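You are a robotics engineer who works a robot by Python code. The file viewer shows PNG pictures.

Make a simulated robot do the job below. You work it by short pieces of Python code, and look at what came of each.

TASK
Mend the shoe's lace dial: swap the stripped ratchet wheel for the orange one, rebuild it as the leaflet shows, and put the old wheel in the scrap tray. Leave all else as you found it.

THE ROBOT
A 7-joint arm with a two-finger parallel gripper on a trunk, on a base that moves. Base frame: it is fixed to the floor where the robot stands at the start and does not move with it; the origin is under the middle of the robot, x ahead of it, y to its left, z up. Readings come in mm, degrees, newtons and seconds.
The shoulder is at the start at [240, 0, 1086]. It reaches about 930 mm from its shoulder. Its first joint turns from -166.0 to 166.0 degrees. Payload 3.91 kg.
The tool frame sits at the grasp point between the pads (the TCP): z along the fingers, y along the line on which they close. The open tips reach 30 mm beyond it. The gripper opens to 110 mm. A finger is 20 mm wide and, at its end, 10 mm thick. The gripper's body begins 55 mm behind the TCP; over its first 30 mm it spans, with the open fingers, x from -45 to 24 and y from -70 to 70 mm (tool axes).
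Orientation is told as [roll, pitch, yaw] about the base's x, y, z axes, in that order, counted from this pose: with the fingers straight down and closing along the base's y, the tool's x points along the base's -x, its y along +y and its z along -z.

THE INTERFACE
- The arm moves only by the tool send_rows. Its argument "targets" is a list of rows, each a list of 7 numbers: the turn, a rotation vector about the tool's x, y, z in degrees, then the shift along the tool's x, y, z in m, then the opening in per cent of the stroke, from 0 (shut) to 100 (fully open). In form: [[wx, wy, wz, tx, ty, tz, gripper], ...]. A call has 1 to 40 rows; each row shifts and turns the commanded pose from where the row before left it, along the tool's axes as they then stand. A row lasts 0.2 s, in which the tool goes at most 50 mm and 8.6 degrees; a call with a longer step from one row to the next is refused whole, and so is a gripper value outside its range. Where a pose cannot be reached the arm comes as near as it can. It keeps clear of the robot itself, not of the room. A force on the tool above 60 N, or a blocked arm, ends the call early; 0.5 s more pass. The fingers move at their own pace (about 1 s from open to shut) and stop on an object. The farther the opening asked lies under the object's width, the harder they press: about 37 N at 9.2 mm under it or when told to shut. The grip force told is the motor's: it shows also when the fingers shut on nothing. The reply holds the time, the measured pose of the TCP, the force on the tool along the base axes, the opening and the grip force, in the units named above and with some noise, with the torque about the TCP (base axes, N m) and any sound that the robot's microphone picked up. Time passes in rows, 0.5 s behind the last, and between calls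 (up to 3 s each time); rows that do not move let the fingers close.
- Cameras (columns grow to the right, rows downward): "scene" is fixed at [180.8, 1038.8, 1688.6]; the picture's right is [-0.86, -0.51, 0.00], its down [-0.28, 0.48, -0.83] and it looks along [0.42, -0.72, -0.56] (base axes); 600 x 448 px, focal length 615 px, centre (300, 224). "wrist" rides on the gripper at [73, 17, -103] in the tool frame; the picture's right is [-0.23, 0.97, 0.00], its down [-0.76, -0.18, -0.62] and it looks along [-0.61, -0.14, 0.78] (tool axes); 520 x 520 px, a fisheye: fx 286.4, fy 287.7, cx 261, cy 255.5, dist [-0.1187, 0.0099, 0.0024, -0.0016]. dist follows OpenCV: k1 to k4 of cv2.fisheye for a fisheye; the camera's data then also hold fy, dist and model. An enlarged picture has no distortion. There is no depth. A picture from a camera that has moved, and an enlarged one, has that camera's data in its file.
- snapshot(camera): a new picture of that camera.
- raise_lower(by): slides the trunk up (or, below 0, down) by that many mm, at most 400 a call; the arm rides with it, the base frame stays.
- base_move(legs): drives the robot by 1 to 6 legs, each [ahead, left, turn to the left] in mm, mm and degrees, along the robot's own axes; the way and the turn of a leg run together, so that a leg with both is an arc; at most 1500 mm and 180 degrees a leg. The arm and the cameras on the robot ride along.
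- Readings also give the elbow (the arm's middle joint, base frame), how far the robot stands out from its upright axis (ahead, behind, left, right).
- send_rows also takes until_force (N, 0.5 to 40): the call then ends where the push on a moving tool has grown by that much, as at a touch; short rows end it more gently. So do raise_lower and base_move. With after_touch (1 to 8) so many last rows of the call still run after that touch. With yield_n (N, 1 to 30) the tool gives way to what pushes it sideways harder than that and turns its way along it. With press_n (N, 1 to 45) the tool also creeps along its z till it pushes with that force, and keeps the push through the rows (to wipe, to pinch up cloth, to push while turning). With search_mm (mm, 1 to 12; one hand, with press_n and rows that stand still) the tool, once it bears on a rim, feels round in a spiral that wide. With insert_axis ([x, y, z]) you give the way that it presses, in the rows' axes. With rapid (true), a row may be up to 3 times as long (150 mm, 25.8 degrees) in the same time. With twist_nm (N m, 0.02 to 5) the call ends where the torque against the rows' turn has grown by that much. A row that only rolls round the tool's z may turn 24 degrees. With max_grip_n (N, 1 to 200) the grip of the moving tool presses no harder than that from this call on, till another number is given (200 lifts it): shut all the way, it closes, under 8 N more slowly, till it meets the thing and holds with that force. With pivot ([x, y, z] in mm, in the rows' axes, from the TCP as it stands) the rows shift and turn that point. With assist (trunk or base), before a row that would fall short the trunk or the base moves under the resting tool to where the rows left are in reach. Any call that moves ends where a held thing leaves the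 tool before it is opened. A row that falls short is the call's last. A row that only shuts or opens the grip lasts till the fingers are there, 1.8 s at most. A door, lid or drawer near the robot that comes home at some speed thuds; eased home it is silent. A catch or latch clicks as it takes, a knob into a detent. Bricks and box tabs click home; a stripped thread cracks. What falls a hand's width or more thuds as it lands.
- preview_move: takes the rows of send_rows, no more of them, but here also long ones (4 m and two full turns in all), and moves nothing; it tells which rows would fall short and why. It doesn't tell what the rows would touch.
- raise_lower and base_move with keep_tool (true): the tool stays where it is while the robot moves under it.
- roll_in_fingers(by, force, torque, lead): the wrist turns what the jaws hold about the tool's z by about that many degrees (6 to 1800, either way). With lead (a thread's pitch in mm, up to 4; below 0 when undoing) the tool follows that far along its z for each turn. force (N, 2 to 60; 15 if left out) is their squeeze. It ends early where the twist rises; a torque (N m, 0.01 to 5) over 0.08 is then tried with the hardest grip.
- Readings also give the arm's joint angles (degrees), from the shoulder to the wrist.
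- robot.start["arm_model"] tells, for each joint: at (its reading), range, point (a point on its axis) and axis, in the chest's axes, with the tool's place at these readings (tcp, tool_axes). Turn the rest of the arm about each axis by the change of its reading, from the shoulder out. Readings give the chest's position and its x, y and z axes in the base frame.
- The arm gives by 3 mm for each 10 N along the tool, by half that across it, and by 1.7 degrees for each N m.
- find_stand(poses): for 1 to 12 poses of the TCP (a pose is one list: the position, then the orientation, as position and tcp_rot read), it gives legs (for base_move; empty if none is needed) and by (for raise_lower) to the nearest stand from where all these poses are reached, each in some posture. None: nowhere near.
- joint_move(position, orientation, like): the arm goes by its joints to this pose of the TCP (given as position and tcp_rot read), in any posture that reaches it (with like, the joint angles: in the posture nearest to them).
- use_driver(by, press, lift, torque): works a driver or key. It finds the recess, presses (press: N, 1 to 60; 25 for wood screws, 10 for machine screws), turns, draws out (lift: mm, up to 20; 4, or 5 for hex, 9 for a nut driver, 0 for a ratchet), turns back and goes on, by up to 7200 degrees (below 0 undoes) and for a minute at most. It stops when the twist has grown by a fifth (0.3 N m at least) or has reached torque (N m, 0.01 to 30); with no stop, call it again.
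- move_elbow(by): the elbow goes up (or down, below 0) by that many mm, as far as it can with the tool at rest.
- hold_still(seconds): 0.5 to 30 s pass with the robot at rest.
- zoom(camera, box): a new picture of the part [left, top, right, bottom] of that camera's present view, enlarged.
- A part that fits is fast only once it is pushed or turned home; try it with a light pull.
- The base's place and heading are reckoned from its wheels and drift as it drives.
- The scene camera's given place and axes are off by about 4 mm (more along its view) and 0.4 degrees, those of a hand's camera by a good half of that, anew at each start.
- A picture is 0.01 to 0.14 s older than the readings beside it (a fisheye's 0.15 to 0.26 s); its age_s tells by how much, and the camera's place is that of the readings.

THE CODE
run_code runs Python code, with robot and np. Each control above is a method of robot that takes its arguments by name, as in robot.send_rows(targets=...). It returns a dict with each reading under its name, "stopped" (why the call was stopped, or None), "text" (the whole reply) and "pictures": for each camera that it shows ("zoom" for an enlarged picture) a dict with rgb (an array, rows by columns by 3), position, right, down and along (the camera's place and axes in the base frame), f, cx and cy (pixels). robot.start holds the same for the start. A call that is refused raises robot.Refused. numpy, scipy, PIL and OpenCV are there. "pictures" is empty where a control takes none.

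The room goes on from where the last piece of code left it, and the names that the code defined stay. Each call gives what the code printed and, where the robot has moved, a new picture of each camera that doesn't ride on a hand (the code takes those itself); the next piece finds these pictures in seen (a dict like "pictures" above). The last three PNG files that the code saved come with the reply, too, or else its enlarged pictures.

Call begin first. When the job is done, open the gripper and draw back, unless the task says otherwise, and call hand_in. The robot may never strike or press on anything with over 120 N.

Request:
begin()

```text
The code runs in /workdir/runs/start0.
t: 0.0
position: [478.9, -51.1, 1224.5]
tcp_rot: [-0.2, -0.1, 0.0]
ft_force: [0.4, 0.6, 0.5]
moment: [0.0, 0.02, -0.01]
opening: 110.0
finger_force: 0.0
joint angles: [81.9, 113.1, -39.0, 119.9, -39.8, 115.2, -119.0]
elbow: [306.8, -313.7, 1253.2]
trunk travel left (down, up): [-601.0, 82.0]
robot x, y, heading: [-1.1, 1.3, 0.0]
stands out: [528.0, 340.0, 340.0, 385.0]
chest position: [139.9, -0.9, 1085.7]
chest axes: [[1.0, 0.0, 0.0], [0.0, 1.0, 0.0], [0.0, 0.0, 1.0]]
at 0 s; pictures: scene
```

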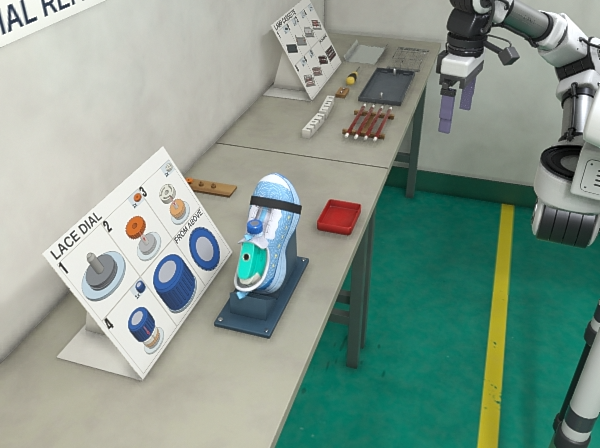

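```python
print(robot.start.keys())
print(robot.start['text'])
print(robot.start['arm_model'])
from PIL import Image
def save(p,name): Image.fromarray(np.asarray(p['rgb']).astype('uint8')).save(name)
r=robot.zoom(camera='scene',box=[30,140,250,390]); save(r['pictures']['zoom'],'a.png'); print(r['text'])
r=robot.zoom(camera='scene',box=[170,150,380,350]); save(r['pictures']['zoom'],'b.png')
r=robot.snapshot(camera='wrist'); save(r['pictures']['wrist'],'c.png'); print({k:v for k,v in r['pictures']['wrist'].items() if k!='rgb'})
```

```text
dict_keys(['stopped', 'text', 't', 'position', 'tcp_rot', 'ft_force', 'moment', 'opening', 'finger_force', 'joint angles', 'elbow', 'trunk travel left (down, up)', 'robot x, y, heading', 'stands out', 'chest position', 'chest axes', 'pictures', 'arm_model'])
t: 0.0
position: [478.9, -51.1, 1224.5]
tcp_rot: [-0.2, -0.1, 0.0]
ft_force: [0.4, 0.6, 0.5]
moment: [0.0, 0.02, -0.01]
opening: 110.0
finger_force: 0.0
joint angles: [81.9, 113.1, -39.0, 119.9, -39.8, 115.2, -119.0]
elbow: [306.8, -313.7, 1253.2]
trunk travel left (down, up): [-601.0, 82.0]
robot x, y, heading: [-1.1, 1.3, 0.0]
stands out: [528.0, 340.0, 340.0, 385.0]
chest position: [139.9, -0.9, 1085.7]
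chest axes: [[1.0, 0.0, 0.0], [0.0, 1.0, 0.0], [0.0, 0.0, 1.0]]
{'at': [81.88, 113.05, -38.96, 119.91, -39.84, 115.16, -118.97], 'range': [[-164.0, 164.0], [-66.0, 124.0], [-147.0, 147.0], [2.0, 147.0], [-164.0, 164.0], [-115.0, 115.0], [-172.0, 172.0]], 'point': [[100.0, 0.0, 100.0], [100.0, 0.0, 0.0], [114.0, -98.4, 42.3], [167.2, -314.2, 166.2], [231.8, -243.9, 239.7], [338.9, -49.9, 343.8], [339.0, -49.9, 273.8]], 'axis': [[0.0, 0.0, -1.0], [-0.99, -0.1412, 0.0], [0.13, -0.9109, 0.3916], [-0.8046, 0.1339, 0.5785], [0.4375, 0.7925, 0.4249], [-0.8751, 0.484, -0.0018], [0.0014, -0.0011, -1.0]], 'slides': [False, False, False, False, False, False, False], 'tcp': [339.2, -50.1, 138.8], 'tool_axes': [[-1.0, -0.0005, -0.0014], [-0.0005, 1.0, -0.0011], [0.0014, -0.0011, -1.0]]}
1.79 times; it has an f, cx and cy of its own
{'position': array([ 405.9,  -33.6, 1326.5]), 'right': array([ 2.261e-01,  9.741e-01, -9.000e-04]), 'down': array([ 0.7604, -0.1759,  0.6253]), 'along': array([ 0.6089, -0.1421, -0.7804]), 'f': 286.4, 'cx': 261.0, 'cy': 255.5, 'fy': 287.7, 'dist': array([-0.1187,  0.0099,  0.0024, -0.0016]), 'model': 'fisheye', 'age_s': 0.188}
at 0 s; pictures: a.png, b.png, c.png
```

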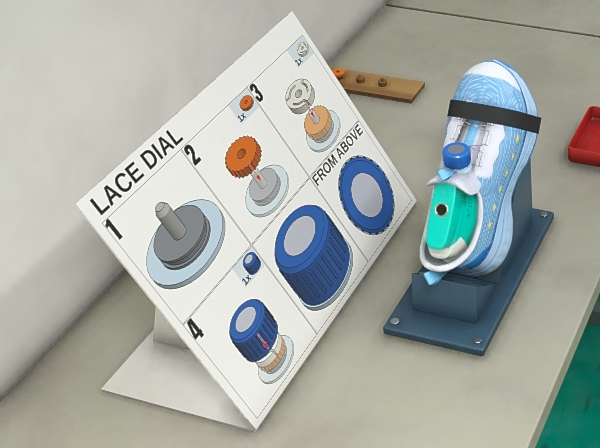

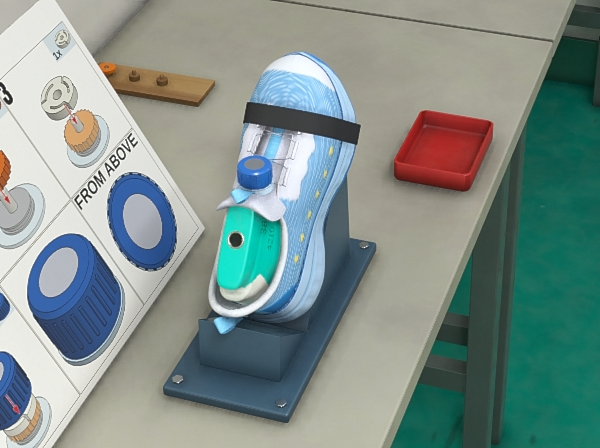

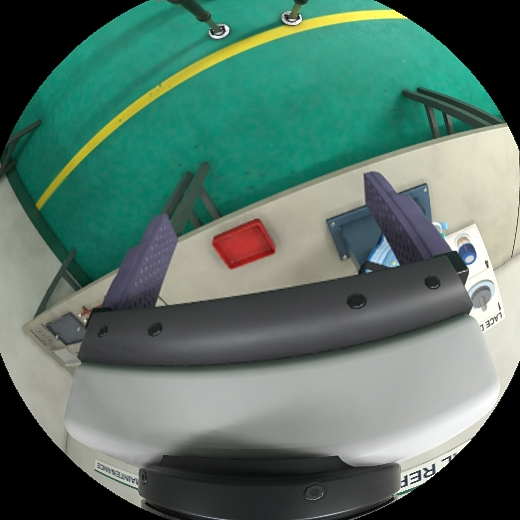

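```python
r=robot.zoom(camera='scene',box=[105,160,225,260]); save(r['pictures']['zoom'],'a.png'); print(r['text'])
r=robot.zoom(camera='scene',box=[60,240,200,370]); save(r['pictures']['zoom'],'b.png')
r=robot.zoom(camera='scene',box=[175,165,290,250]); save(r['pictures']['zoom'],'c.png')
print({k:v for k,v in robot.start['pictures']['scene'].items() if k!='rgb'})
```

```text
4.48 times; it has an f, cx and cy of its own
{'position': array([ 180.8, 1038.8, 1688.6]), 'right': array([-0.8622, -0.5065,  0.    ]), 'down': array([-0.2829,  0.4815, -0.8295]), 'along': array([ 0.4202, -0.7152, -0.5585]), 'f': 615.4, 'cx': 300.0, 'cy': 224.0, 'age_s': 0.048}
at 0 s; pictures: a.png, b.png, c.png
```

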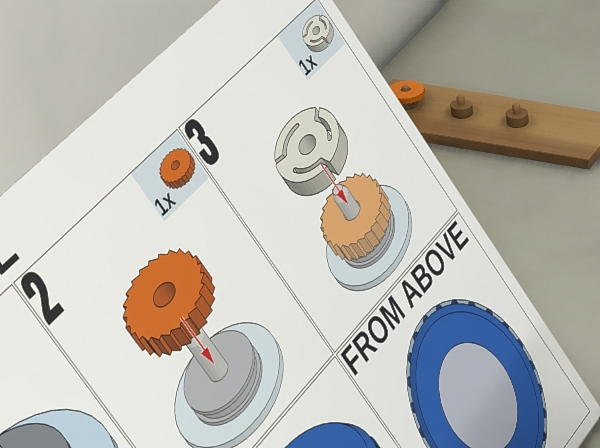

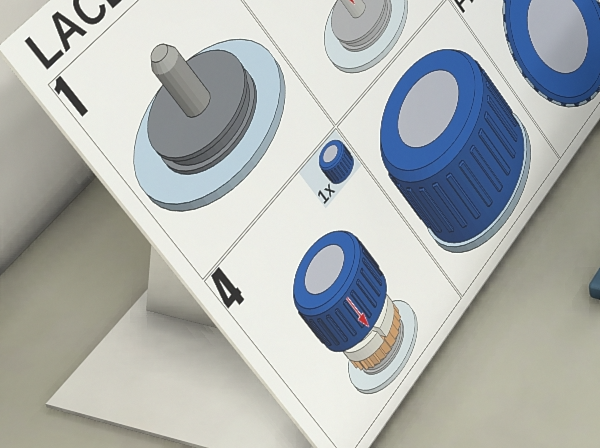

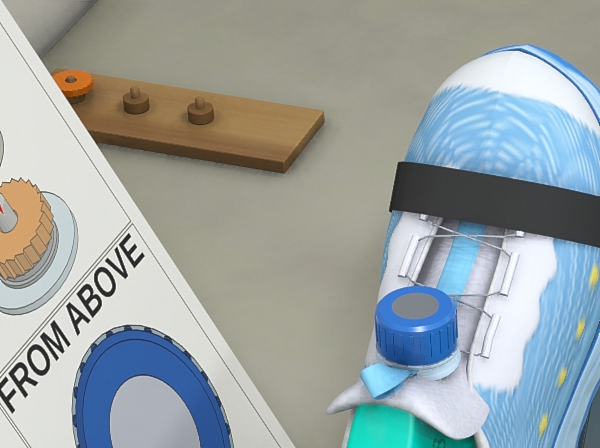

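```python
import cv2
from scipy.spatial.transform import Rotation as Rot
R0=np.diag([-1.,1,-1])
def Rm(rpy): return Rot.from_euler('xyz',rpy,degrees=True).as_matrix()@R0
def rpy_of(R): return Rot.from_matrix(R@R0).as_euler('xyz',degrees=True)
S={'g':100.0}
def state():
    r=robot.hold_still(seconds=0.5); return r
def brief(r):
    return ' | '.join(f"{k}: {r[k]}" for k in ['t','position','tcp_rot','ft_force','moment','opening','finger_force','stopped'] if k in r)
def rows_to(p0,Ra,p1,Rb,g,step=40.,astep=7.):
    p0=np.array(p0,float);p1=np.array(p1,float)
    rv=Rot.from_matrix(Ra.T@Rb).as_rotvec()
    n=int(max(1,np.ceil(np.linalg.norm(p1-p0)/step),np.ceil(np.degrees(np.linalg.norm(rv))/astep)))
    rows=[];R=Ra.copy()
    for i in range(n):
        d=R.T@(p1-p0)/n/1000
        rows.append([*np.degrees(rv/n),*d,g]); R=R@Rot.from_rotvec(rv/n).as_matrix()
    return [[float(x) for x in r] for r in rows]
def goto(p,rpy=None,g=None,step=40.,astep=7.,**kw):
    s=state()
    if g is not None: S['g']=g
    Ra=Rm(s['tcp_rot']); Rb=Ra if rpy is None else Rm(rpy)
    rows=rows_to(s['position'],Ra,p,Rb,S['g'],step,astep)
    for i in range(0,len(rows),40):
        r=robot.send_rows(targets=rows[i:i+40],**kw)
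        if r['stopped']: break
    print(brief(r)); return r
def ray(p,u,v):
    if p.get('model')=='fisheye':
        K=np.array([[p['f'],0,p['cx']],[0,p['fy'],p['cy']],[0,0,1.]])
        x,y=cv2.fisheye.undistortPoints(np.array([[[u,v]]],float),K,np.array(p['dist'],float))[0,0]
    else:
        x=(u-p['cx'])/p['f']; y=(v-p['cy'])/p.get('fy',p['f'])
    d=np.array(p['along'])+x*np.array(p['right'])+y*np.array(p['down'])
    return np.array(p['position'],float),d/np.linalg.norm(d)
def onz(p,u,v,z):
    o,d=ray(p,u,v); return o+d*(z-o[2])/d[2]
def tri(*obs):
    A=np.zeros((3,3));b=np.zeros(3);rs=[]
    for p,u,v in obs:
        o,d=ray(p,u,v);M=np.eye(3)-np.outer(d,d);A+=M;b+=M@o;rs.append((o,M))
    X=np.linalg.solve(A,b)
    return X,[round(float(np.linalg.norm(M@(X-o))),2) for o,M in rs]
def proj(p,X):
    d=np.array(X,float)-np.array(p['position'])
    c=np.array([d@np.array(p['right']),d@np.array(p['down']),d@np.array(p['along'])])
    if p.get('model')=='fisheye':
        r=np.hypot(c[0],c[1]);th=np.arctan2(r,c[2]);k=p['dist']
        td=th*(1+k[0]*th**2+k[1]*th**4+k[2]*th**6+k[3]*th**8)
        return np.array([p['cx']+p['f']*td*c[0]/r,p['cy']+p['fy']*td*c[1]/r])
    return np.array([p['cx']+p['f']*c[0]/c[2],p['cy']+p.get('fy',p['f'])*c[1]/c[2]])
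def snap(name=None,cam='wrist'):
    p=robot.snapshot(camera=cam)['pictures'][cam]
    if name: save(p,name)
    return p
def zoom(box,name=None,cam='wrist'):
    p=robot.zoom(camera=cam,box=[int(round(b)) for b in box])['pictures']['zoom']
    if name: save(p,name)
    return p
sc=robot.start['pictures']['scene']
w0=snap()
print(tri((sc,339,216),(w0,245,245)))
for nm,uv in dict(leaftop1=(163,147),leaftop2=(43,252),leafbot1=(232,250),leafbot2=(143,380),edge1=(276,447),edge2=(390,168),board=(232,196),orange=(189,181)).items(): print(nm,onz(sc,*uv,810).round())
r=goto([600,150,1224],[0,0,0])
w1=snap('a.png')
```

```text
(array([ 764.2315317 , -153.28563666,  821.63523772]), [0.85, 0.85])
leaftop1 [1432. -242.  810.]
leaftop2 [1312.  329.  810.]
leafbot1 [926.  93. 810.]
leafbot2 [830. 509. 810.]
edge1 [540. 506. 810.]
edge2 [ 763. -477.  810.]
board [1072. -110.  810.]
orange [1226. -115.  810.]
t: 2.2 | position: [600.5, 151.7, 1225.4] | tcp_rot: [-0.3, 0.0, 0.0] | ft_force: [0.5, 0.6, -0.2] | moment: [0.01, -0.02, -0.03] | opening: 110.0 | finger_force: 0.1 | stopped: None
at 2 s; pictures: scene, a.png
```

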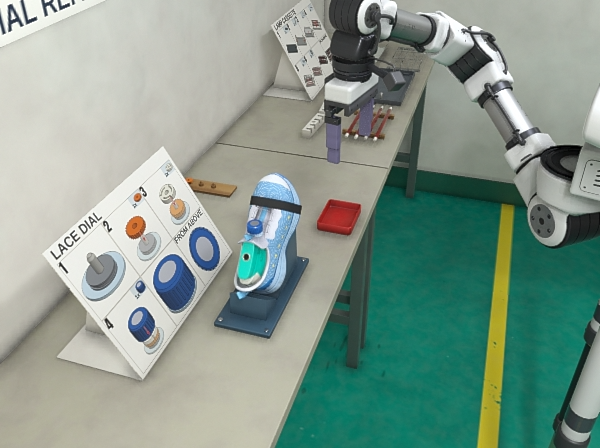

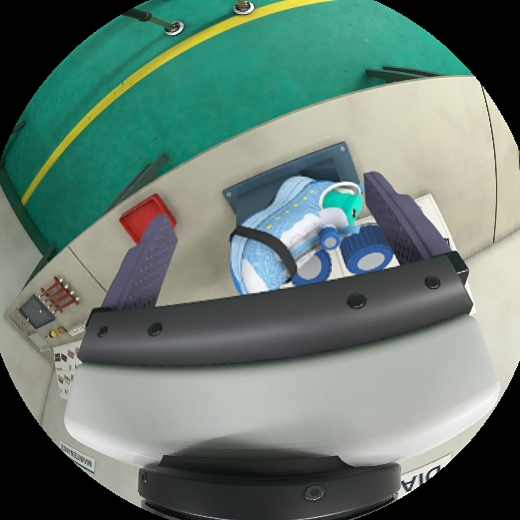

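```python
zs=zoom([225,197,285,257],'b.png',cam='scene')
zw=zoom([290,200,370,280],'a.png')
print(tri((sc,255,224),(w1,330,242)))
r=goto([620,150,1235],[0,-25,0])
w2=snap('c.png')
```

```text
(array([ 772.56707546,  209.76724752, 1006.54775582]), [1.23, 1.23])
t: 3.9 | position: [619.1, 148.4, 1234.3] | tcp_rot: [0.4, -24.8, 0.0] | ft_force: [-0.1, -0.1, -0.5] | moment: [-0.01, -0.01, -0.01] | opening: 110.0 | finger_force: 0.0 | stopped: None
at 4 s; pictures: scene, b.png, a.png, c.png
```

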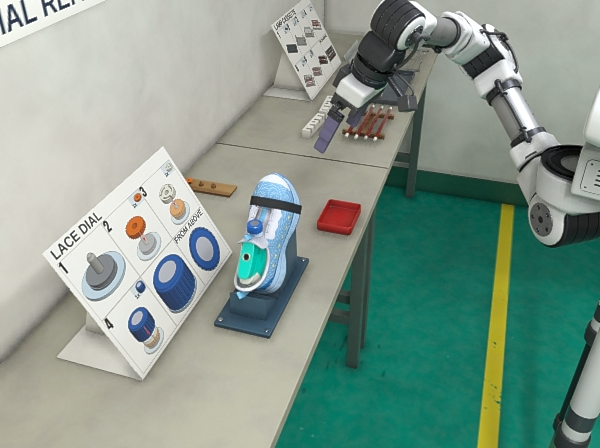

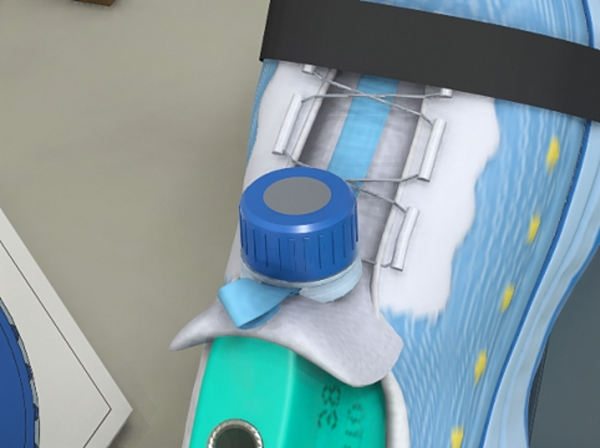

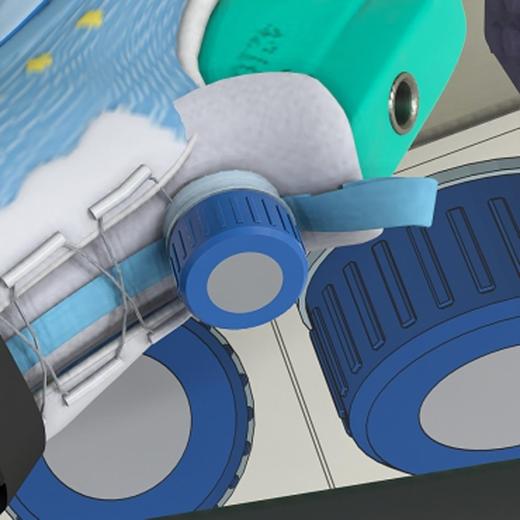

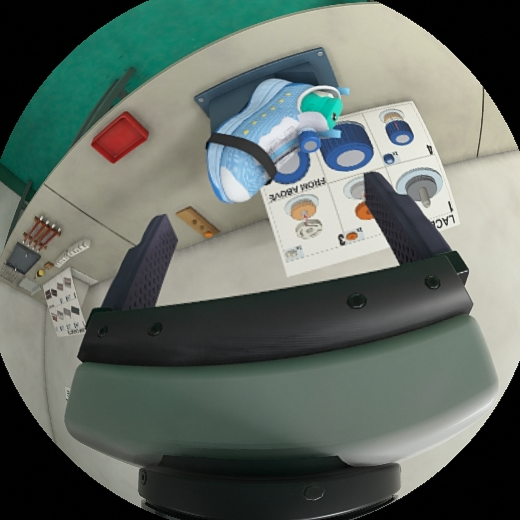

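```python
print(tri((zs,297,195),(zw,245,282)))
def rot180(p,name): Image.fromarray(np.asarray(p['rgb'])[::-1,::-1].astype('uint8')).save(name)
z1=zoom([260,160,380,280]);rot180(z1,'a.png')
z2=zoom([340,95,470,235]);rot180(z2,'b.png')
z3=zoom([160,185,240,265],'c.png')
```

```text
(array([ 772.68689473,  210.31854964, 1008.5822068 ]), [0.8, 0.8])
at 4 s; pictures: a.png, b.png, c.png
```

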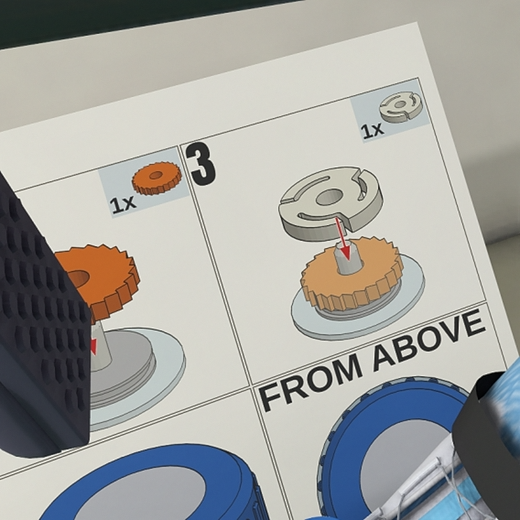

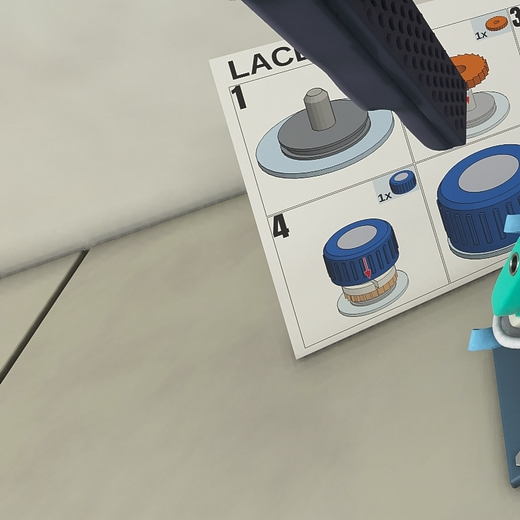

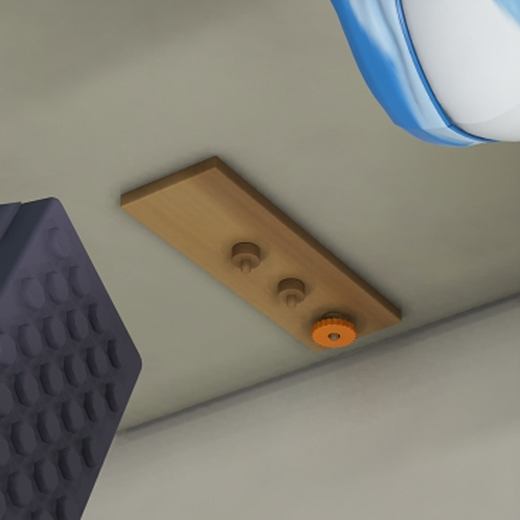

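```python
zb=zoom([175,165,290,250],cam='scene')
print('orange',tri((zb,71,79),(z3,335,337)))
print('peg2',tri((zb,135,89),(z3,292,305)))
print('peg1',tri((zb,199,99),(z3,247,270)))
print('corner1',tri((zb,324,111),(z3,121,207)))
print('corner2',tri((zb,285,164),(z3,217,168)))
print('leaf top R',tri((sc,163,147),(z1,520-418,520-22)))
print('leaf top L',tri((sc,43,252),(z2,520-210,520-59)))
print('leaf bot L',tri((sc,143,380),(z2,520-297,520-358)))
print('toe',tri((sc,276,174),(w2,226,200)))
print('plate',tri((sc,309,260),(w2,195,97)), tri((sc,269,335),(w2,323,49)))
zl=zoom([105,160,225,260],cam='scene')
print(robot.find_stand(poses=[[773,210,1000,0,0,0],[773,210,1100,0,0,0],[1190,-90,840,0,0,0],[1190,-90,950,0,0,0],[764,-153,850,0,0,0]])['text'])
```

```text
orange (array([1208.57264741,  -94.57468382,  830.97384204]), [1.3, 1.3])
peg2 (array([1172.1602968 , -103.1837752 ,  831.20527084]), [1.35, 1.35])
peg1 (array([1135.48077594, -110.99616451,  831.74715323]), [1.19, 1.19])
corner1 (array([1082.93738281, -149.64147144,  820.7031587 ]), [1.46, 1.46])
corner2 (array([1071.2926962 ,  -97.38904493,  819.37250075]), [2.17, 2.17])
leaf top R (array([1068.27370489,  130.64752983, 1066.6018316 ]), [1.05, 1.05])
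leaf top L (array([ 981.59249978,  536.11018098, 1066.76841693]), [0.29, 0.29])
leaf bot L (array([836.86554925, 505.38638232, 806.14341363]), [2.86, 2.86])
toe (array([ 801.61179358,   82.88425397, 1050.02469044]), [0.6, 0.6])
plate (array([745.75340942,  39.68072656, 815.91199281]), [2.38, 2.38]) (array([693.85963086, 292.85631288, 812.89336252]), [2.47, 2.47])
legs: [[375.0, 75.0, 0.0]]
by: -100.0
at 4 s; pictures: scene, 022_zoom.png, 023_zoom.png
```

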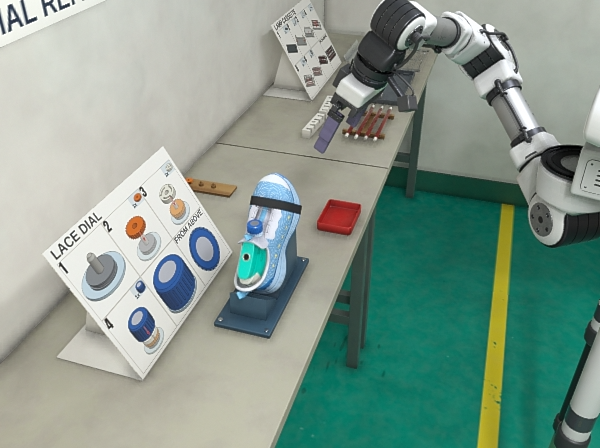

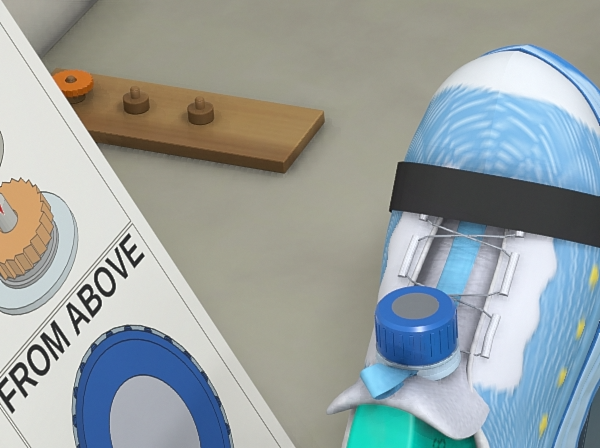

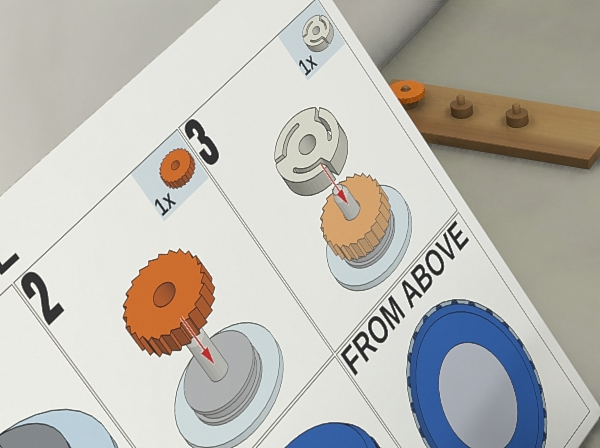

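```python
print(onz(sc,354,366,0),onz(sc,411,197,0))
r=goto([800,400,1150],[0,-30,12.8])
w3=snap('a.png')
```

```text
[ 8.09640645e+02 -4.21558414e+02 -2.27373675e-13] [ 1076.98697705 -1638.09666462     0.        ]
t: 6.6 | position: [801.3, 398.7, 1152.0] | tcp_rot: [0.2, -30.0, 12.8] | ft_force: [-0.5, 1.0, -0.5] | moment: [-0.01, 0.0, -0.01] | opening: 110.0 | finger_force: 0.1 | stopped: None
at 7 s; pictures: scene, a.png
```

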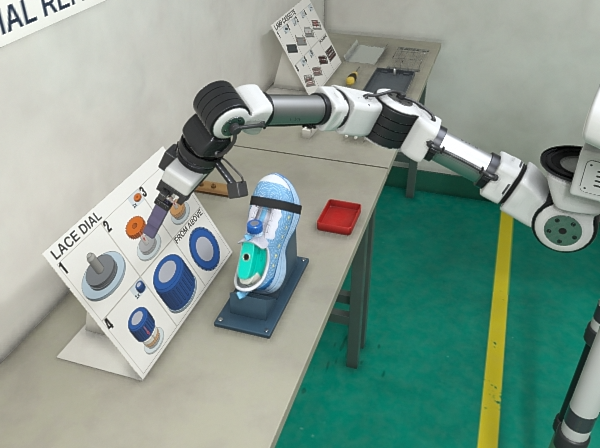

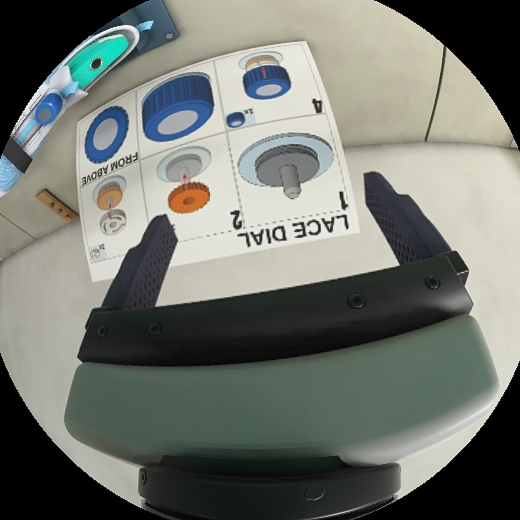

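```python
z1=zoom([230,110,345,225]);rot180(z1,'a.png')
z2=zoom([135,130,235,230]);rot180(z2,'b.png')
z3=zoom([215,35,320,140]);rot180(z3,'c.png')
```

```text
at 7 s; pictures: a.png, b.png, c.png
```

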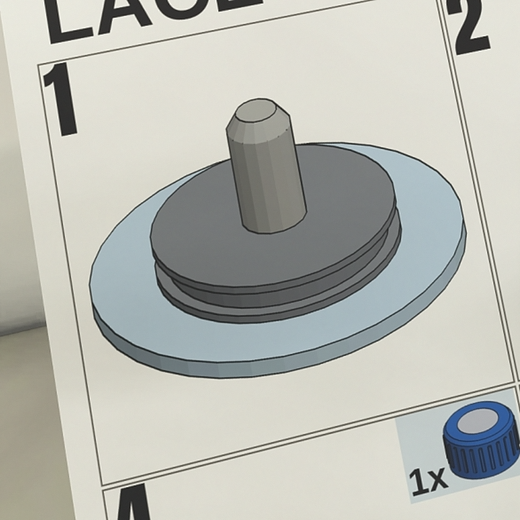

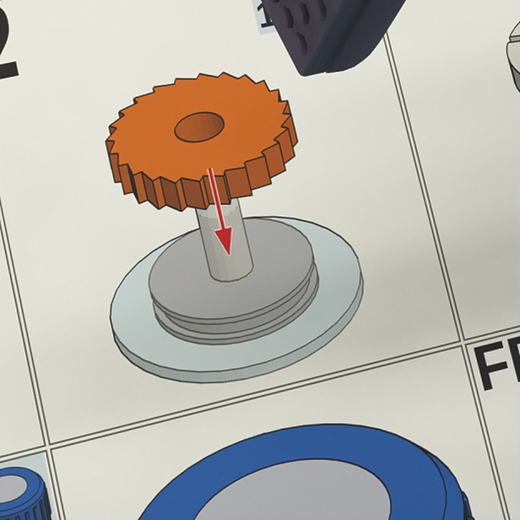

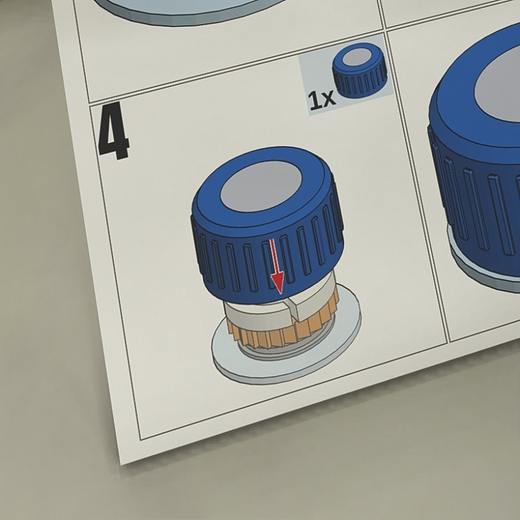

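```python
r=goto([560,50,1230],[0,0,0])
r=robot.base_move(legs=[[0,0,12.8],[300,-150,0]]); print(r['text'])
w4=snap('a.png')
```

```text
t: 9.7 | position: [559.1, 53.2, 1227.8] | tcp_rot: [0.4, -0.4, -0.1] | ft_force: [0.0, -0.2, 0.0] | moment: [-0.01, -0.01, -0.02] | opening: 110.0 | finger_force: 0.1 | stopped: None
t: 13.0
position: [857.8, 89.6, 1227.8]
tcp_rot: [0.1, 0.0, 12.2]
ft_force: [0.1, 0.0, -1.0]
moment: [0.01, -0.01, 0.01]
opening: 110.0
finger_force: 0.1
joint angles: [54.5, 114.8, -48.5, 109.3, -48.9, 115.3, -105.8]
elbow: [813.1, -223.3, 1255.0]
trunk travel left (down, up): [-601.0, 82.0]
robot x, y, heading: [323.3, -84.0, 12.3]
stands out: [603.0, 340.0, 340.0, 340.0]
chest position: [461.6, -52.3, 1085.4]
chest axes: [[0.9769, 0.2136, -0.0003], [-0.2136, 0.9769, 0.0], [0.0003, 0.0, 1.0]]
at 13 s; pictures: scene, a.png
```

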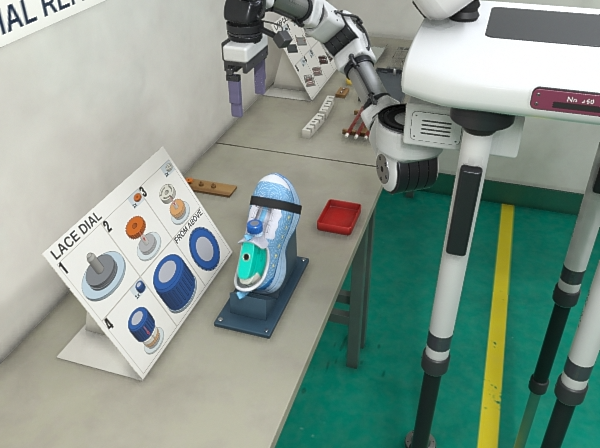

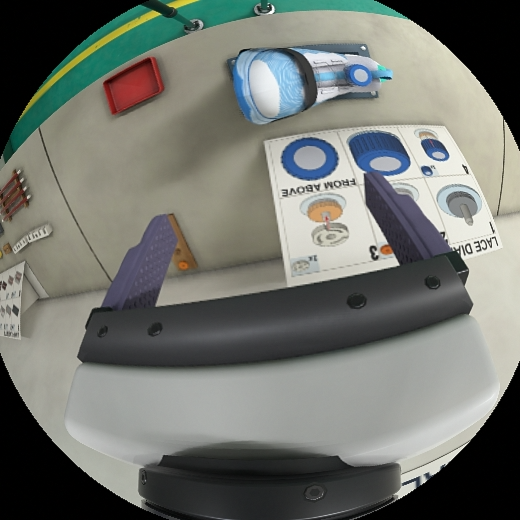

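```python
def prev(p,rpy,via=None):
    s=state(); Ra=Rm(s['tcp_rot']); p0=s['position']; rows=[]
    pts=(via or [])+[(p,rpy)]
    for q,o in pts:
        rows+=rows_to(p0,Ra,q,Rm(o),100,step=60,astep=15); p0=q;Ra=Rm(o)
    print(p,rpy,robot.preview_move(targets=rows)['text'])
for yaw in (12.8,-77,103,58,-32):
    prev([773,210,1020],[0,0,yaw],via=[([773,210,1150],[0,0,yaw])])
for yaw in (12.8,-77,103):
    prev([1208,-95,850],[0,0,yaw],via=[([1150,-95,1100],[0,0,yaw])])
    prev([764,-153,860],[0,0,yaw],via=[([900,-153,1100],[0,0,yaw])])
```

```text
[773, 210, 1020] [0, 0, 12.8] every row is in reach
[773, 210, 1020] [0, 0, -77] every row is in reach
[773, 210, 1020] [0, 0, 103] every row is in reach
[773, 210, 1020] [0, 0, 58] every row is in reach
[773, 210, 1020] [0, 0, -32] every row is in reach
[1208, -95, 850] [0, 0, 12.8] every row is in reach
[764, -153, 860] [0, 0, 12.8] would fall short: row 9, 10 (row 9: joint 4 at its end (1 is at the shoulder); short by 17.0 mm and 0.0 degrees; the last pose is in reach with the trunk moved by -150.0 mm; with assist the robot looks for a place from which the rows are in reach)
[1208, -95, 850] [0, 0, -77] every row is in reach
[764, -153, 860] [0, 0, -77] would fall short: row 10, 11 (row 10: joint 4 at its end (1 is at the shoulder); short by 15.0 mm and 0.0 degrees; the last pose is in reach with the trunk moved by -150.0 mm; with assist the robot looks for a place from which the rows are in reach)
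[1208, -95, 850] [0, 0, 103] would fall short: row 4, 5, 6, 7, 8, 9, 10, 11, 12 (row 4: joint 6, 7 at its end (1 is at the shoulder); short by 41.0 mm and 10.0 degrees; another posture of the arm reaches the last pose; with assist the robot looks for a place from which the rows are in reach)
[764, -153, 860] [0, 0, 103] would fall short: row 4, 5, 6, 7, 8, 9, 10, 11, 12 (row 4: joint 6, 7 at its end (1 is at the shoulder); short by 9.0 mm and 3.0 degrees; the last pose is in reach with the trunk moved by -150.0 mm; with assist the robot looks for a place from which the rows are in reach)
at 19 s; pictures: scene
```

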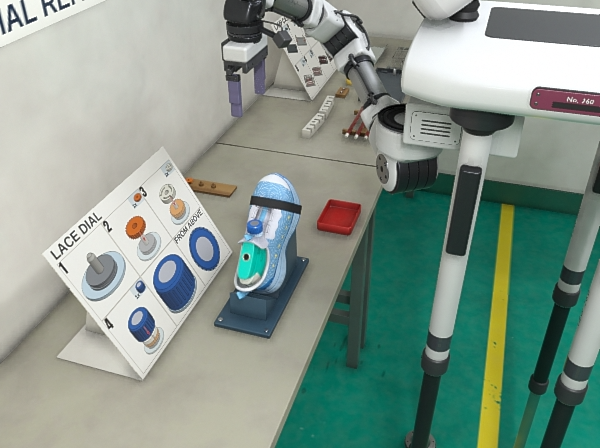

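```python
def zat(X,half=40,name=None):
    w=snap(); u,v=proj(w,X)
    u=np.clip(u,half,520-half); v=np.clip(v,half,520-half)
    return zoom([u-half,v-half,u+half,v+half],name)
D=np.array([773,210,1008.])
r=goto([773,215,1160],[0,0,12.8])
r=goto([773,215,1085],[0,0,12.8]); print(r['joint angles'],r['elbow'])
robot.hold_still(seconds=0.5)
d1=zat(D-[0,0,8],45,'a.png')
r=goto([773,210,1110],[0,0,-77.2])
r=goto([773,210,1075],[0,0,-77.2]); print(r['joint angles'],r['elbow'])
robot.hold_still(seconds=0.5)
d2=zat(D-[0,0,8],45,'b.png'); w=snap('c.png')
```

```text
t: 20.5 | position: [772.9, 217.6, 1161.0] | tcp_rot: [-0.3, -0.1, 12.6] | ft_force: [0.3, -0.8, 0.2] | moment: [0.02, 0.01, -0.02] | opening: 110.0 | finger_force: 0.1 | stopped: None
t: 21.9 | position: [773.5, 212.4, 1084.3] | tcp_rot: [-0.1, -0.2, 13.1] | ft_force: [0.1, -1.2, 0.2] | moment: [0.04, 0.02, 0.03] | opening: 110.0 | finger_force: 0.0 | stopped: None
[35.2, 111.3, -63.6, 127.4, -57.2, 96.3, -81.7] [877.4, -130.4, 1232.3]
t: 25.9 | position: [772.6, 209.0, 1111.1] | tcp_rot: [0.0, 0.0, -77.4] | ft_force: [-0.8, -1.4, 0.7] | moment: [0.0, 0.0, -0.01] | opening: 110.0 | finger_force: 0.0 | stopped: None
t: 27.0 | position: [773.6, 210.6, 1073.4] | tcp_rot: [-0.1, -0.1, -77.3] | ft_force: [-0.8, 0.9, 0.0] | moment: [0.03, 0.02, -0.02] | opening: 110.0 | finger_force: 0.1 | stopped: None
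[36.3, 112.2, -65.2, 128.3, -57.3, 94.0, 7.7] [871.4, -135.3, 1236.2]
at 27 s; pictures: scene, a.png, b.png, c.png
```

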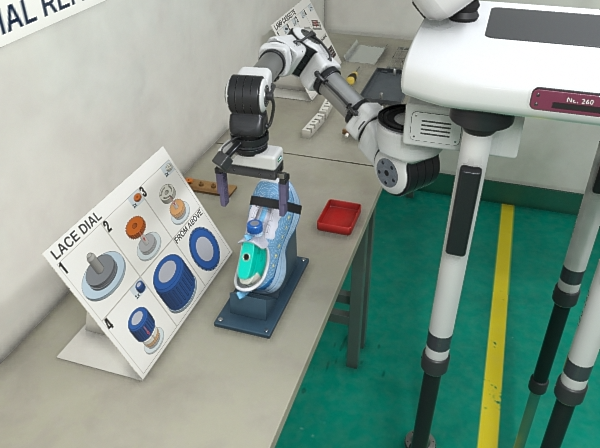

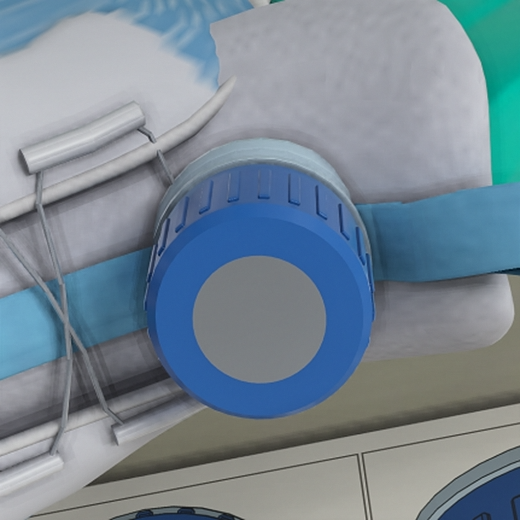

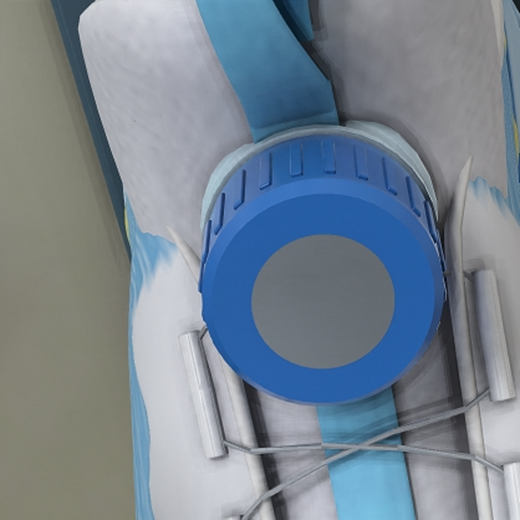

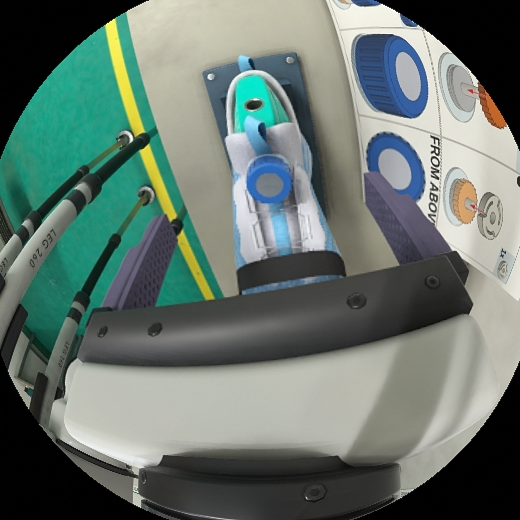

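```python
print(tri((d1,259,319),(d2,323,301)))
for i in range(5):
    r=robot.snapshot(camera='wrist'); p=r['pictures']['wrist']; print(p['position'],p['along'],p['right'],r.keys() if i==0 else '')
for i in range(6):
    s=state(); p=snap(); print(s['t'],s['position'],s['tcp_rot'],s['joint angles'],p['position'],p['along'])
print({k:v for k,v in d2.items() if k!='rgb'})
```

```text
(array([ 779.61538208,  208.36777538, 1000.00239425]), [2.07, 2.07])
[ 775.7  286.3 1175.2] [-0.0034 -0.6238 -0.7816] [ 1.0e+00 -4.6e-03 -6.0e-04] dict_keys(['stopped', 'text', 'taken', 'pictures'])
[ 775.7  286.3 1175.2] [-0.0034 -0.6238 -0.7816] [ 1.0e+00 -4.6e-03 -6.0e-04] 
[ 775.7  286.3 1175.2] [-0.0034 -0.6238 -0.7816] [ 1.0e+00 -4.6e-03 -6.0e-04] 
[ 775.7  286.3 1175.2] [-0.0034 -0.6238 -0.7816] [ 1.0e+00 -4.6e-03 -6.0e-04] 
[ 775.7  286.3 1175.2] [-0.0034 -0.6238 -0.7816] [ 1.0e+00 -4.6e-03 -6.0e-04] 
28.0 [773.7, 210.6, 1073.7] [-0.1, 0.0, -77.2] [36.4, 112.3, -65.2, 128.3, -57.2, 94.0, 7.7] [ 775.7  286.4 1175.2] [-0.0034 -0.6238 -0.7816]
28.5 [773.6, 210.6, 1073.7] [-0.1, 0.0, -77.2] [36.4, 112.3, -65.2, 128.3, -57.2, 94.0, 7.7] [ 775.7  286.4 1175.2] [-0.0034 -0.6238 -0.7816]
29.0 [773.6, 210.6, 1073.7] [-0.1, 0.0, -77.2] [36.4, 112.3, -65.2, 128.3, -57.2, 94.0, 7.7] [ 775.7  286.4 1175.2] [-0.0034 -0.6239 -0.7815]
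29.5 [773.6, 210.6, 1073.7] [-0.1, 0.0, -77.2] [36.4, 112.3, -65.2, 128.3, -57.2, 94.0, 7.7] [ 775.7  286.4 1175.2] [-0.0034 -0.6238 -0.7815]
30.0 [773.6, 210.6, 1073.7] [-0.1, 0.0, -77.2] [36.4, 112.3, -65.2, 128.3, -57.2, 94.0, 7.7] [ 775.7  286.4 1175.2] [-0.0034 -0.6238 -0.7816]
30.5 [773.6, 210.6, 1073.7] [-0.1, 0.0, -77.2] [36.4, 112.3, -65.2, 128.3, -57.2, 94.0, 7.7] [ 775.7  286.4 1175.2] [-0.0034 -0.6239 -0.7815]
{'position': array([ 775.7,  286.3, 1175.2]), 'right': array([ 1.0e+00, -4.6e-03, -6.0e-04]), 'down': array([-0.0033, -0.7816,  0.6238]), 'along': array([-0.0034, -0.6238, -0.7816]), 'f': 1463.2, 'cx': 277.0, 'cy': 670.7, 'age_s': 0.186}
at 31 s; pictures: scene
```

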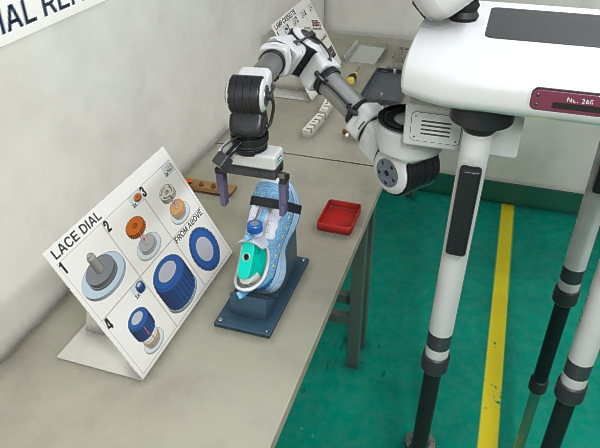

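```python
def disc_pts(p,X):
    im=np.asarray(p['rgb']).astype(np.float32); im=cv2.GaussianBlur(im,(0,0),1.0)
    b=im[...,2]-im[...,0]
    u,v=proj(p,X)
    from scipy.ndimage import map_coordinates
    for it in range(2):
        pts=[]
        for a in np.linspace(0,2*np.pi,90,endpoint=False):
            rr=np.arange(0,160,0.25); pr=map_coordinates(b,[v+rr*np.sin(a),u+rr*np.cos(a)],order=1)
            i=np.argmax(pr>55)
            if i<=20: continue
            lo=np.median(pr[max(0,i-32):i-12]); hi=np.median(pr[i+12:i+32]); th=(lo+hi)/2
            j=i-12+np.argmax(pr[i-12:i+32]>th)
            pts.append((u+rr[j]*np.cos(a),v+rr[j]*np.sin(a)))
        pts=np.array(pts,np.float32); e=cv2.fitEllipse(pts); u,v=e[0]
    return pts,e
D=np.array([778,208.5,1001.])
views=[]
def addview():
    robot.hold_still(seconds=1.0); s=state(); p=zat(D,45)
    pts,e=disc_pts(p,D); views.append((s,p,pts)); print(np.round(e[0],1),np.round(e[1],1),proj(p,D).round(1))
for pos,rpy in [([778,208,1060],[0,0,-77.2]),([778,208,1060],[0,0,-122]),([778,208,1060],[0,0,-167]),([778,208,1120],[0,0,-167]),([778,208,1130],[0,0,-77.2]),([820,230,1075],[0,0,-77.2]),([745,180,1095],[0,0,-77.2]),([778,208,1075],[0,0,-32]),([778,208,1075],[0,0,12.8]),([778,208,1075],[0,0,58]),([778,208,1075],[0,0,90])]:
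    r=goto(pos,rpy); addview()
```

```text
t: 31.6 | position: [778.0, 208.9, 1060.2] | tcp_rot: [-0.1, 0.0, -77.2] | ft_force: [-0.1, 0.3, -0.3] | moment: [0.01, 0.0, -0.02] | opening: 110.0 | finger_force: 0.0 | stopped: None
[285.1 282.8] [145.4 157.5] [258.7 279. ]
t: 35.5 | position: [777.1, 207.2, 1059.7] | tcp_rot: [-0.1, -0.1, -122.3] | ft_force: [0.4, -0.2, -0.6] | moment: [0.03, 0.01, 0.0] | opening: 110.0 | finger_force: 0.1 | stopped: None
[293.  279.1] [147.5 159.2] [258.9 275. ]
t: 39.2 | position: [778.2, 207.2, 1061.3] | tcp_rot: [-0.1, 0.0, -166.9] | ft_force: [0.4, -0.4, 0.3] | moment: [-0.02, 0.0, 0.04] | opening: 110.0 | finger_force: 0.2 | stopped: None
[283.2 279.2] [146.8 157.9] [258.4 277.3]
t: 42.1 | position: [779.3, 209.6, 1121.0] | tcp_rot: [0.0, 0.0, -167.2] | ft_force: [0.6, 0.5, -1.1] | moment: [-0.01, 0.01, 0.01] | opening: 110.0 | finger_force: 0.1 | stopped: None
[292.8 285.9] [112.4 114.4] [260.4 283.9]
t: 47.2 | position: [776.7, 205.8, 1129.7] | tcp_rot: [-0.1, 0.0, -77.2] | ft_force: [-0.5, 0.3, 0.3] | moment: [0.05, 0.01, 0.01] | opening: 110.0 | finger_force: 0.1 | stopped: None
[269.8 294.1] [107.2 109. ] [257.4 289.9]
t: 50.0 | position: [821.4, 232.7, 1072.2] | tcp_rot: [-0.1, -0.1, -76.9] | ft_force: [-0.5, 0.3, -0.7] | moment: [-0.01, 0.0, 0.01] | opening: 110.0 | finger_force: 0.1 | stopped: None
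[305.3 288.9] [112.3 136.3] [283.6 279.7]
t: 53.1 | position: [744.5, 178.5, 1096.7] | tcp_rot: [-0.1, 0.0, -77.3] | ft_force: [-0.1, -0.2, -1.0] | moment: [0.01, 0.02, -0.02] | opening: 110.0 | finger_force: 0.0 | stopped: None
[244.8 309.8] [106.5 122.6] [228.7 304.7]
t: 57.0 | position: [777.8, 207.3, 1074.9] | tcp_rot: [0.4, -0.2, -32.1] | ft_force: [-0.4, 0.5, 0.4] | moment: [0.02, 0.0, 0.02] | opening: 110.0 | finger_force: 0.1 | stopped: None
[275.7 283.2] [137.4 144.4] [263.1 281. ]
t: 60.8 | position: [778.5, 208.8, 1076.4] | tcp_rot: [0.0, 0.1, 12.9] | ft_force: [0.5, 0.7, 0.6] | moment: [0.0, -0.01, -0.02] | opening: 110.0 | finger_force: 0.0 | stopped: None
[261.  284.6] [137.4 143.2] [258.  280.7]
t: 64.5 | position: [779.2, 207.5, 1074.2] | tcp_rot: [0.3, 0.2, 58.5] | ft_force: [-0.6, 0.4, 0.4] | moment: [0.02, 0.01, -0.02] | opening: 110.0 | finger_force: 0.0 | stopped: None
[274.7 253. ] [141.  146.9] [261.8 277.3]
t: 67.8 | position: [776.9, 209.6, 1075.5] | tcp_rot: [0.0, -0.1, 90.0] | ft_force: [0.0, 0.6, 0.8] | moment: [-0.01, 0.0, 0.0] | opening: 110.0 | finger_force: 0.2 | stopped: None
[280.1 265.4] [139.7 145.1] [262.  277.8]
at 69 s; pictures: scene, 148_zoom.png, 154_zoom.png, 160_zoom.png
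```

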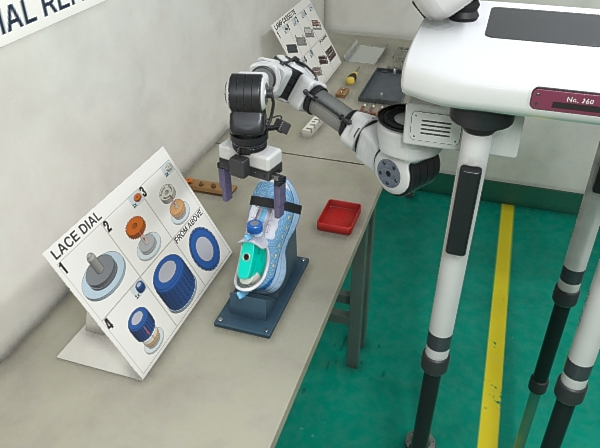

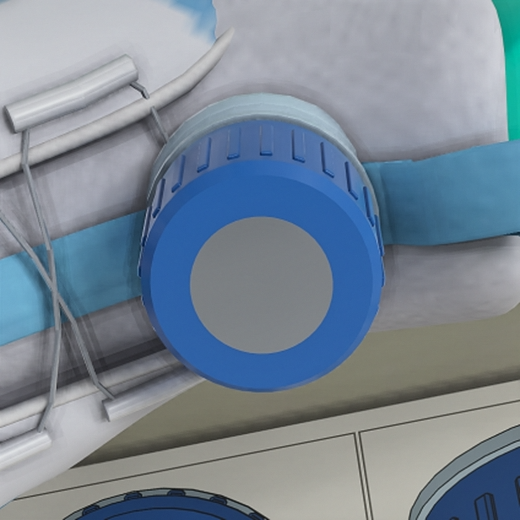

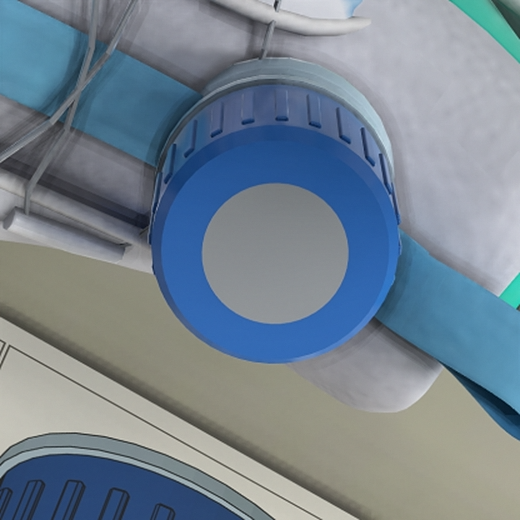

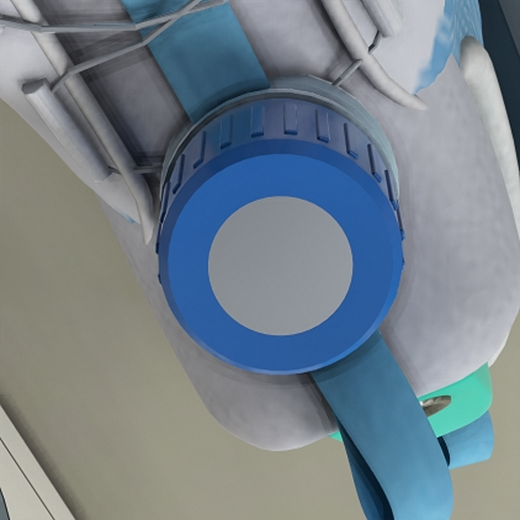

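```python
from scipy.optimize import least_squares
def corr(p,c):
    q=dict(p); C=np.column_stack([p['right'],p['down'],p['along']])
    q['position']=np.array(p['position'])+C@c[:3]
    C2=C@Rot.from_rotvec(np.radians(c[3:6])).as_matrix()
    q['right'],q['down'],q['along']=C2.T
    return q
def backp(p,pts,X,n=np.array([0,0,1.])):
    pts=np.asarray(pts,float)
    d=np.array(p['along'])+np.outer((pts[:,0]-p['cx'])/p['f'],p['right'])+np.outer((pts[:,1]-p['cy'])/p['f'],p['down'])
    o=np.array(p['position']); t=((X-o)@n)/(d@n)
    return o+d*t[:,None]
def res(x,full=False):
    X=x[:3];n=np.array([x[3],x[4],1]);n/=np.linalg.norm(n);out=[];cs=[]
    for s,p,pts in views:
        P=backp(corr(p,x[6:12]),pts,X,n); c=P.mean(0)
        out+=list((c-X)[:2]/0.4); cs.append(c-X)
        out+=list((np.linalg.norm(P-c,axis=1)-x[5])[::3]/0.1)
    out+=list(x[6:9]/2.5)+list(x[9:12]/0.25)
    return np.array(cs) if full else np.array(out)
f=least_squares(res,np.r_[D,0,0,9,np.zeros(6)])
print(f.x.round(3)); print(res(f.x,True).round(2))
print(np.sqrt(np.diag(np.linalg.inv(f.jac.T@f.jac))).round(3))
for s,p,pts in views:
    R=Rm(s['tcp_rot']); print((R.T@(p['position']-np.array(s['position']))).round(2),(R.T@p['along']).round(4),s['joint angles'])
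```

```text
[ 7.778930e+02  2.069770e+02  1.002881e+03  8.000000e-03 -6.000000e-03
  9.029000e+00 -1.818000e+00  2.099000e+00  1.187000e+00  3.870000e-01
 -2.420000e-01 -4.000000e-03]
[[ 0.62  0.54 -0.  ]
 [ 0.34 -0.14 -0.  ]
 [-0.63  1.22  0.01]
 [-0.56 -0.95 -0.  ]
 [-0.59  0.5   0.01]
 [ 0.71  0.01 -0.01]
 [-0.1  -0.11  0.  ]
 [-0.09  0.26  0.  ]
 [ 1.14 -0.68 -0.01]
 [-1.02 -1.04  0.  ]
 [ 0.18  0.39  0.  ]]
[0.129 0.129 2.601 0.003 0.003 0.035 0.518 1.61  1.976 0.141 0.168 0.171]
[  73.76   19.56 -101.13] [-0.6074 -0.1417  0.7816] [36.9, 111.2, -66.9, 129.3, -59.0, 93.1, 7.2]
[  74.85   17.43 -102.  ] [-0.6076 -0.1416  0.7815] [36.4, 109.7, -66.2, 129.7, -59.7, 94.3, 53.1]
[  74.17   14.48 -101.95] [-0.607  -0.1436  0.7816] [37.3, 112.0, -67.1, 129.6, -58.7, 92.3, 96.5]
[  72.2    17.12 -102.  ] [-0.6068 -0.1415  0.7822] [37.0, 115.2, -60.6, 123.4, -52.8, 97.8, 95.3]
[  74.11   17.69 -100.46] [-0.6043 -0.1435  0.7838] [32.6, 108.5, -56.5, 122.7, -55.0, 105.5, 10.4]
[  73.42   17.6  -102.4 ] [-0.6063 -0.139   0.783 ] [31.4, 105.5, -66.8, 120.6, -64.5, 100.9, 4.1]
[ 72.94  16.7  -99.96] [-0.6071 -0.1412  0.782 ] [37.4, 107.7, -55.8, 132.9, -53.2, 100.7, 14.2]
[  73.35   19.24 -102.59] [-0.6068 -0.1415  0.7822] [33.5, 105.1, -62.1, 128.5, -60.9, 100.9, -33.8]
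[  72.06   17.34 -101.58] [-0.6079 -0.1416  0.7812] [33.9, 106.5, -62.9, 127.8, -59.8, 99.8, -79.9]
[  73.3    17.85 -100.94] [-0.607  -0.1383  0.7827] [32.8, 103.9, -62.2, 128.2, -61.1, 102.0, -124.0]
[  73.03   16.47 -101.5 ] [-0.6081 -0.1432  0.7809] [31.5, 101.7, -60.9, 128.3, -62.1, 104.2, -154.1]
at 69 s; pictures: none, as the robot has not moved
```

```python
Cs=[];ts=[]
for s,p,pts in views:
    R=Rm(s['tcp_rot']); ts.append(R.T@(p['position']-np.array(s['position']))); Cs.append(R.T@np.column_stack([p['right'],p['down'],p['along']]))
tC=np.mean(ts,0); RC=Rot.from_matrix(np.array(Cs)).mean().as_matrix(); print(tC,RC)
def from_tcp(p,s,w=1.0):
    R=Rm(s['tcp_rot']); q=dict(p); q['position']=(1-w)*np.array(p['position'])+w*(np.array(s['position'])+R@tC)
    C=(1-w)*np.column_stack([p['right'],p['down'],p['along']])+w*R@RC
    q['right'],q['down'],q['along']=C.T; return q
V0=list(views)
for w in (0,0.5,1):
    views=[(s,from_tcp(p,s,w),pts) for s,p,pts in V0]
    f=least_squares(res,np.r_[D,0,0,9,np.zeros(6)])
    print(w,f.x.round(3).tolist(),res(f.x,True).std(0))
views=V0
```

```text
[  73.38142696   17.40820233 -101.50148931] [[-2.27389742e-01 -7.61534822e-01 -6.06925547e-01]
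 [ 9.73803794e-01 -1.78000382e-01 -1.41499241e-01]
 [-2.76380263e-04 -6.23201876e-01  7.82060960e-01]]
0 [777.893, 206.977, 1002.881, 0.008, -0.006, 9.029, -1.818, 2.099, 1.187, 0.387, -0.242, -0.004] [0.63516115 0.65697059 0.00608644]
0.5 [777.7, 206.487, 1002.341, 0.006, -0.005, 9.045, -1.734, 1.531, 1.325, 0.248, -0.262, -0.102] [0.37267853 0.3958276  0.00315213]
1 [777.508, 205.998, 1002.016, 0.005, -0.004, 9.06, -1.648, 1.116, 1.318, 0.117, -0.283, -0.201] [0.60011705 0.6436683  0.00360774]
at 69 s; pictures: none, as the robot has not moved
```

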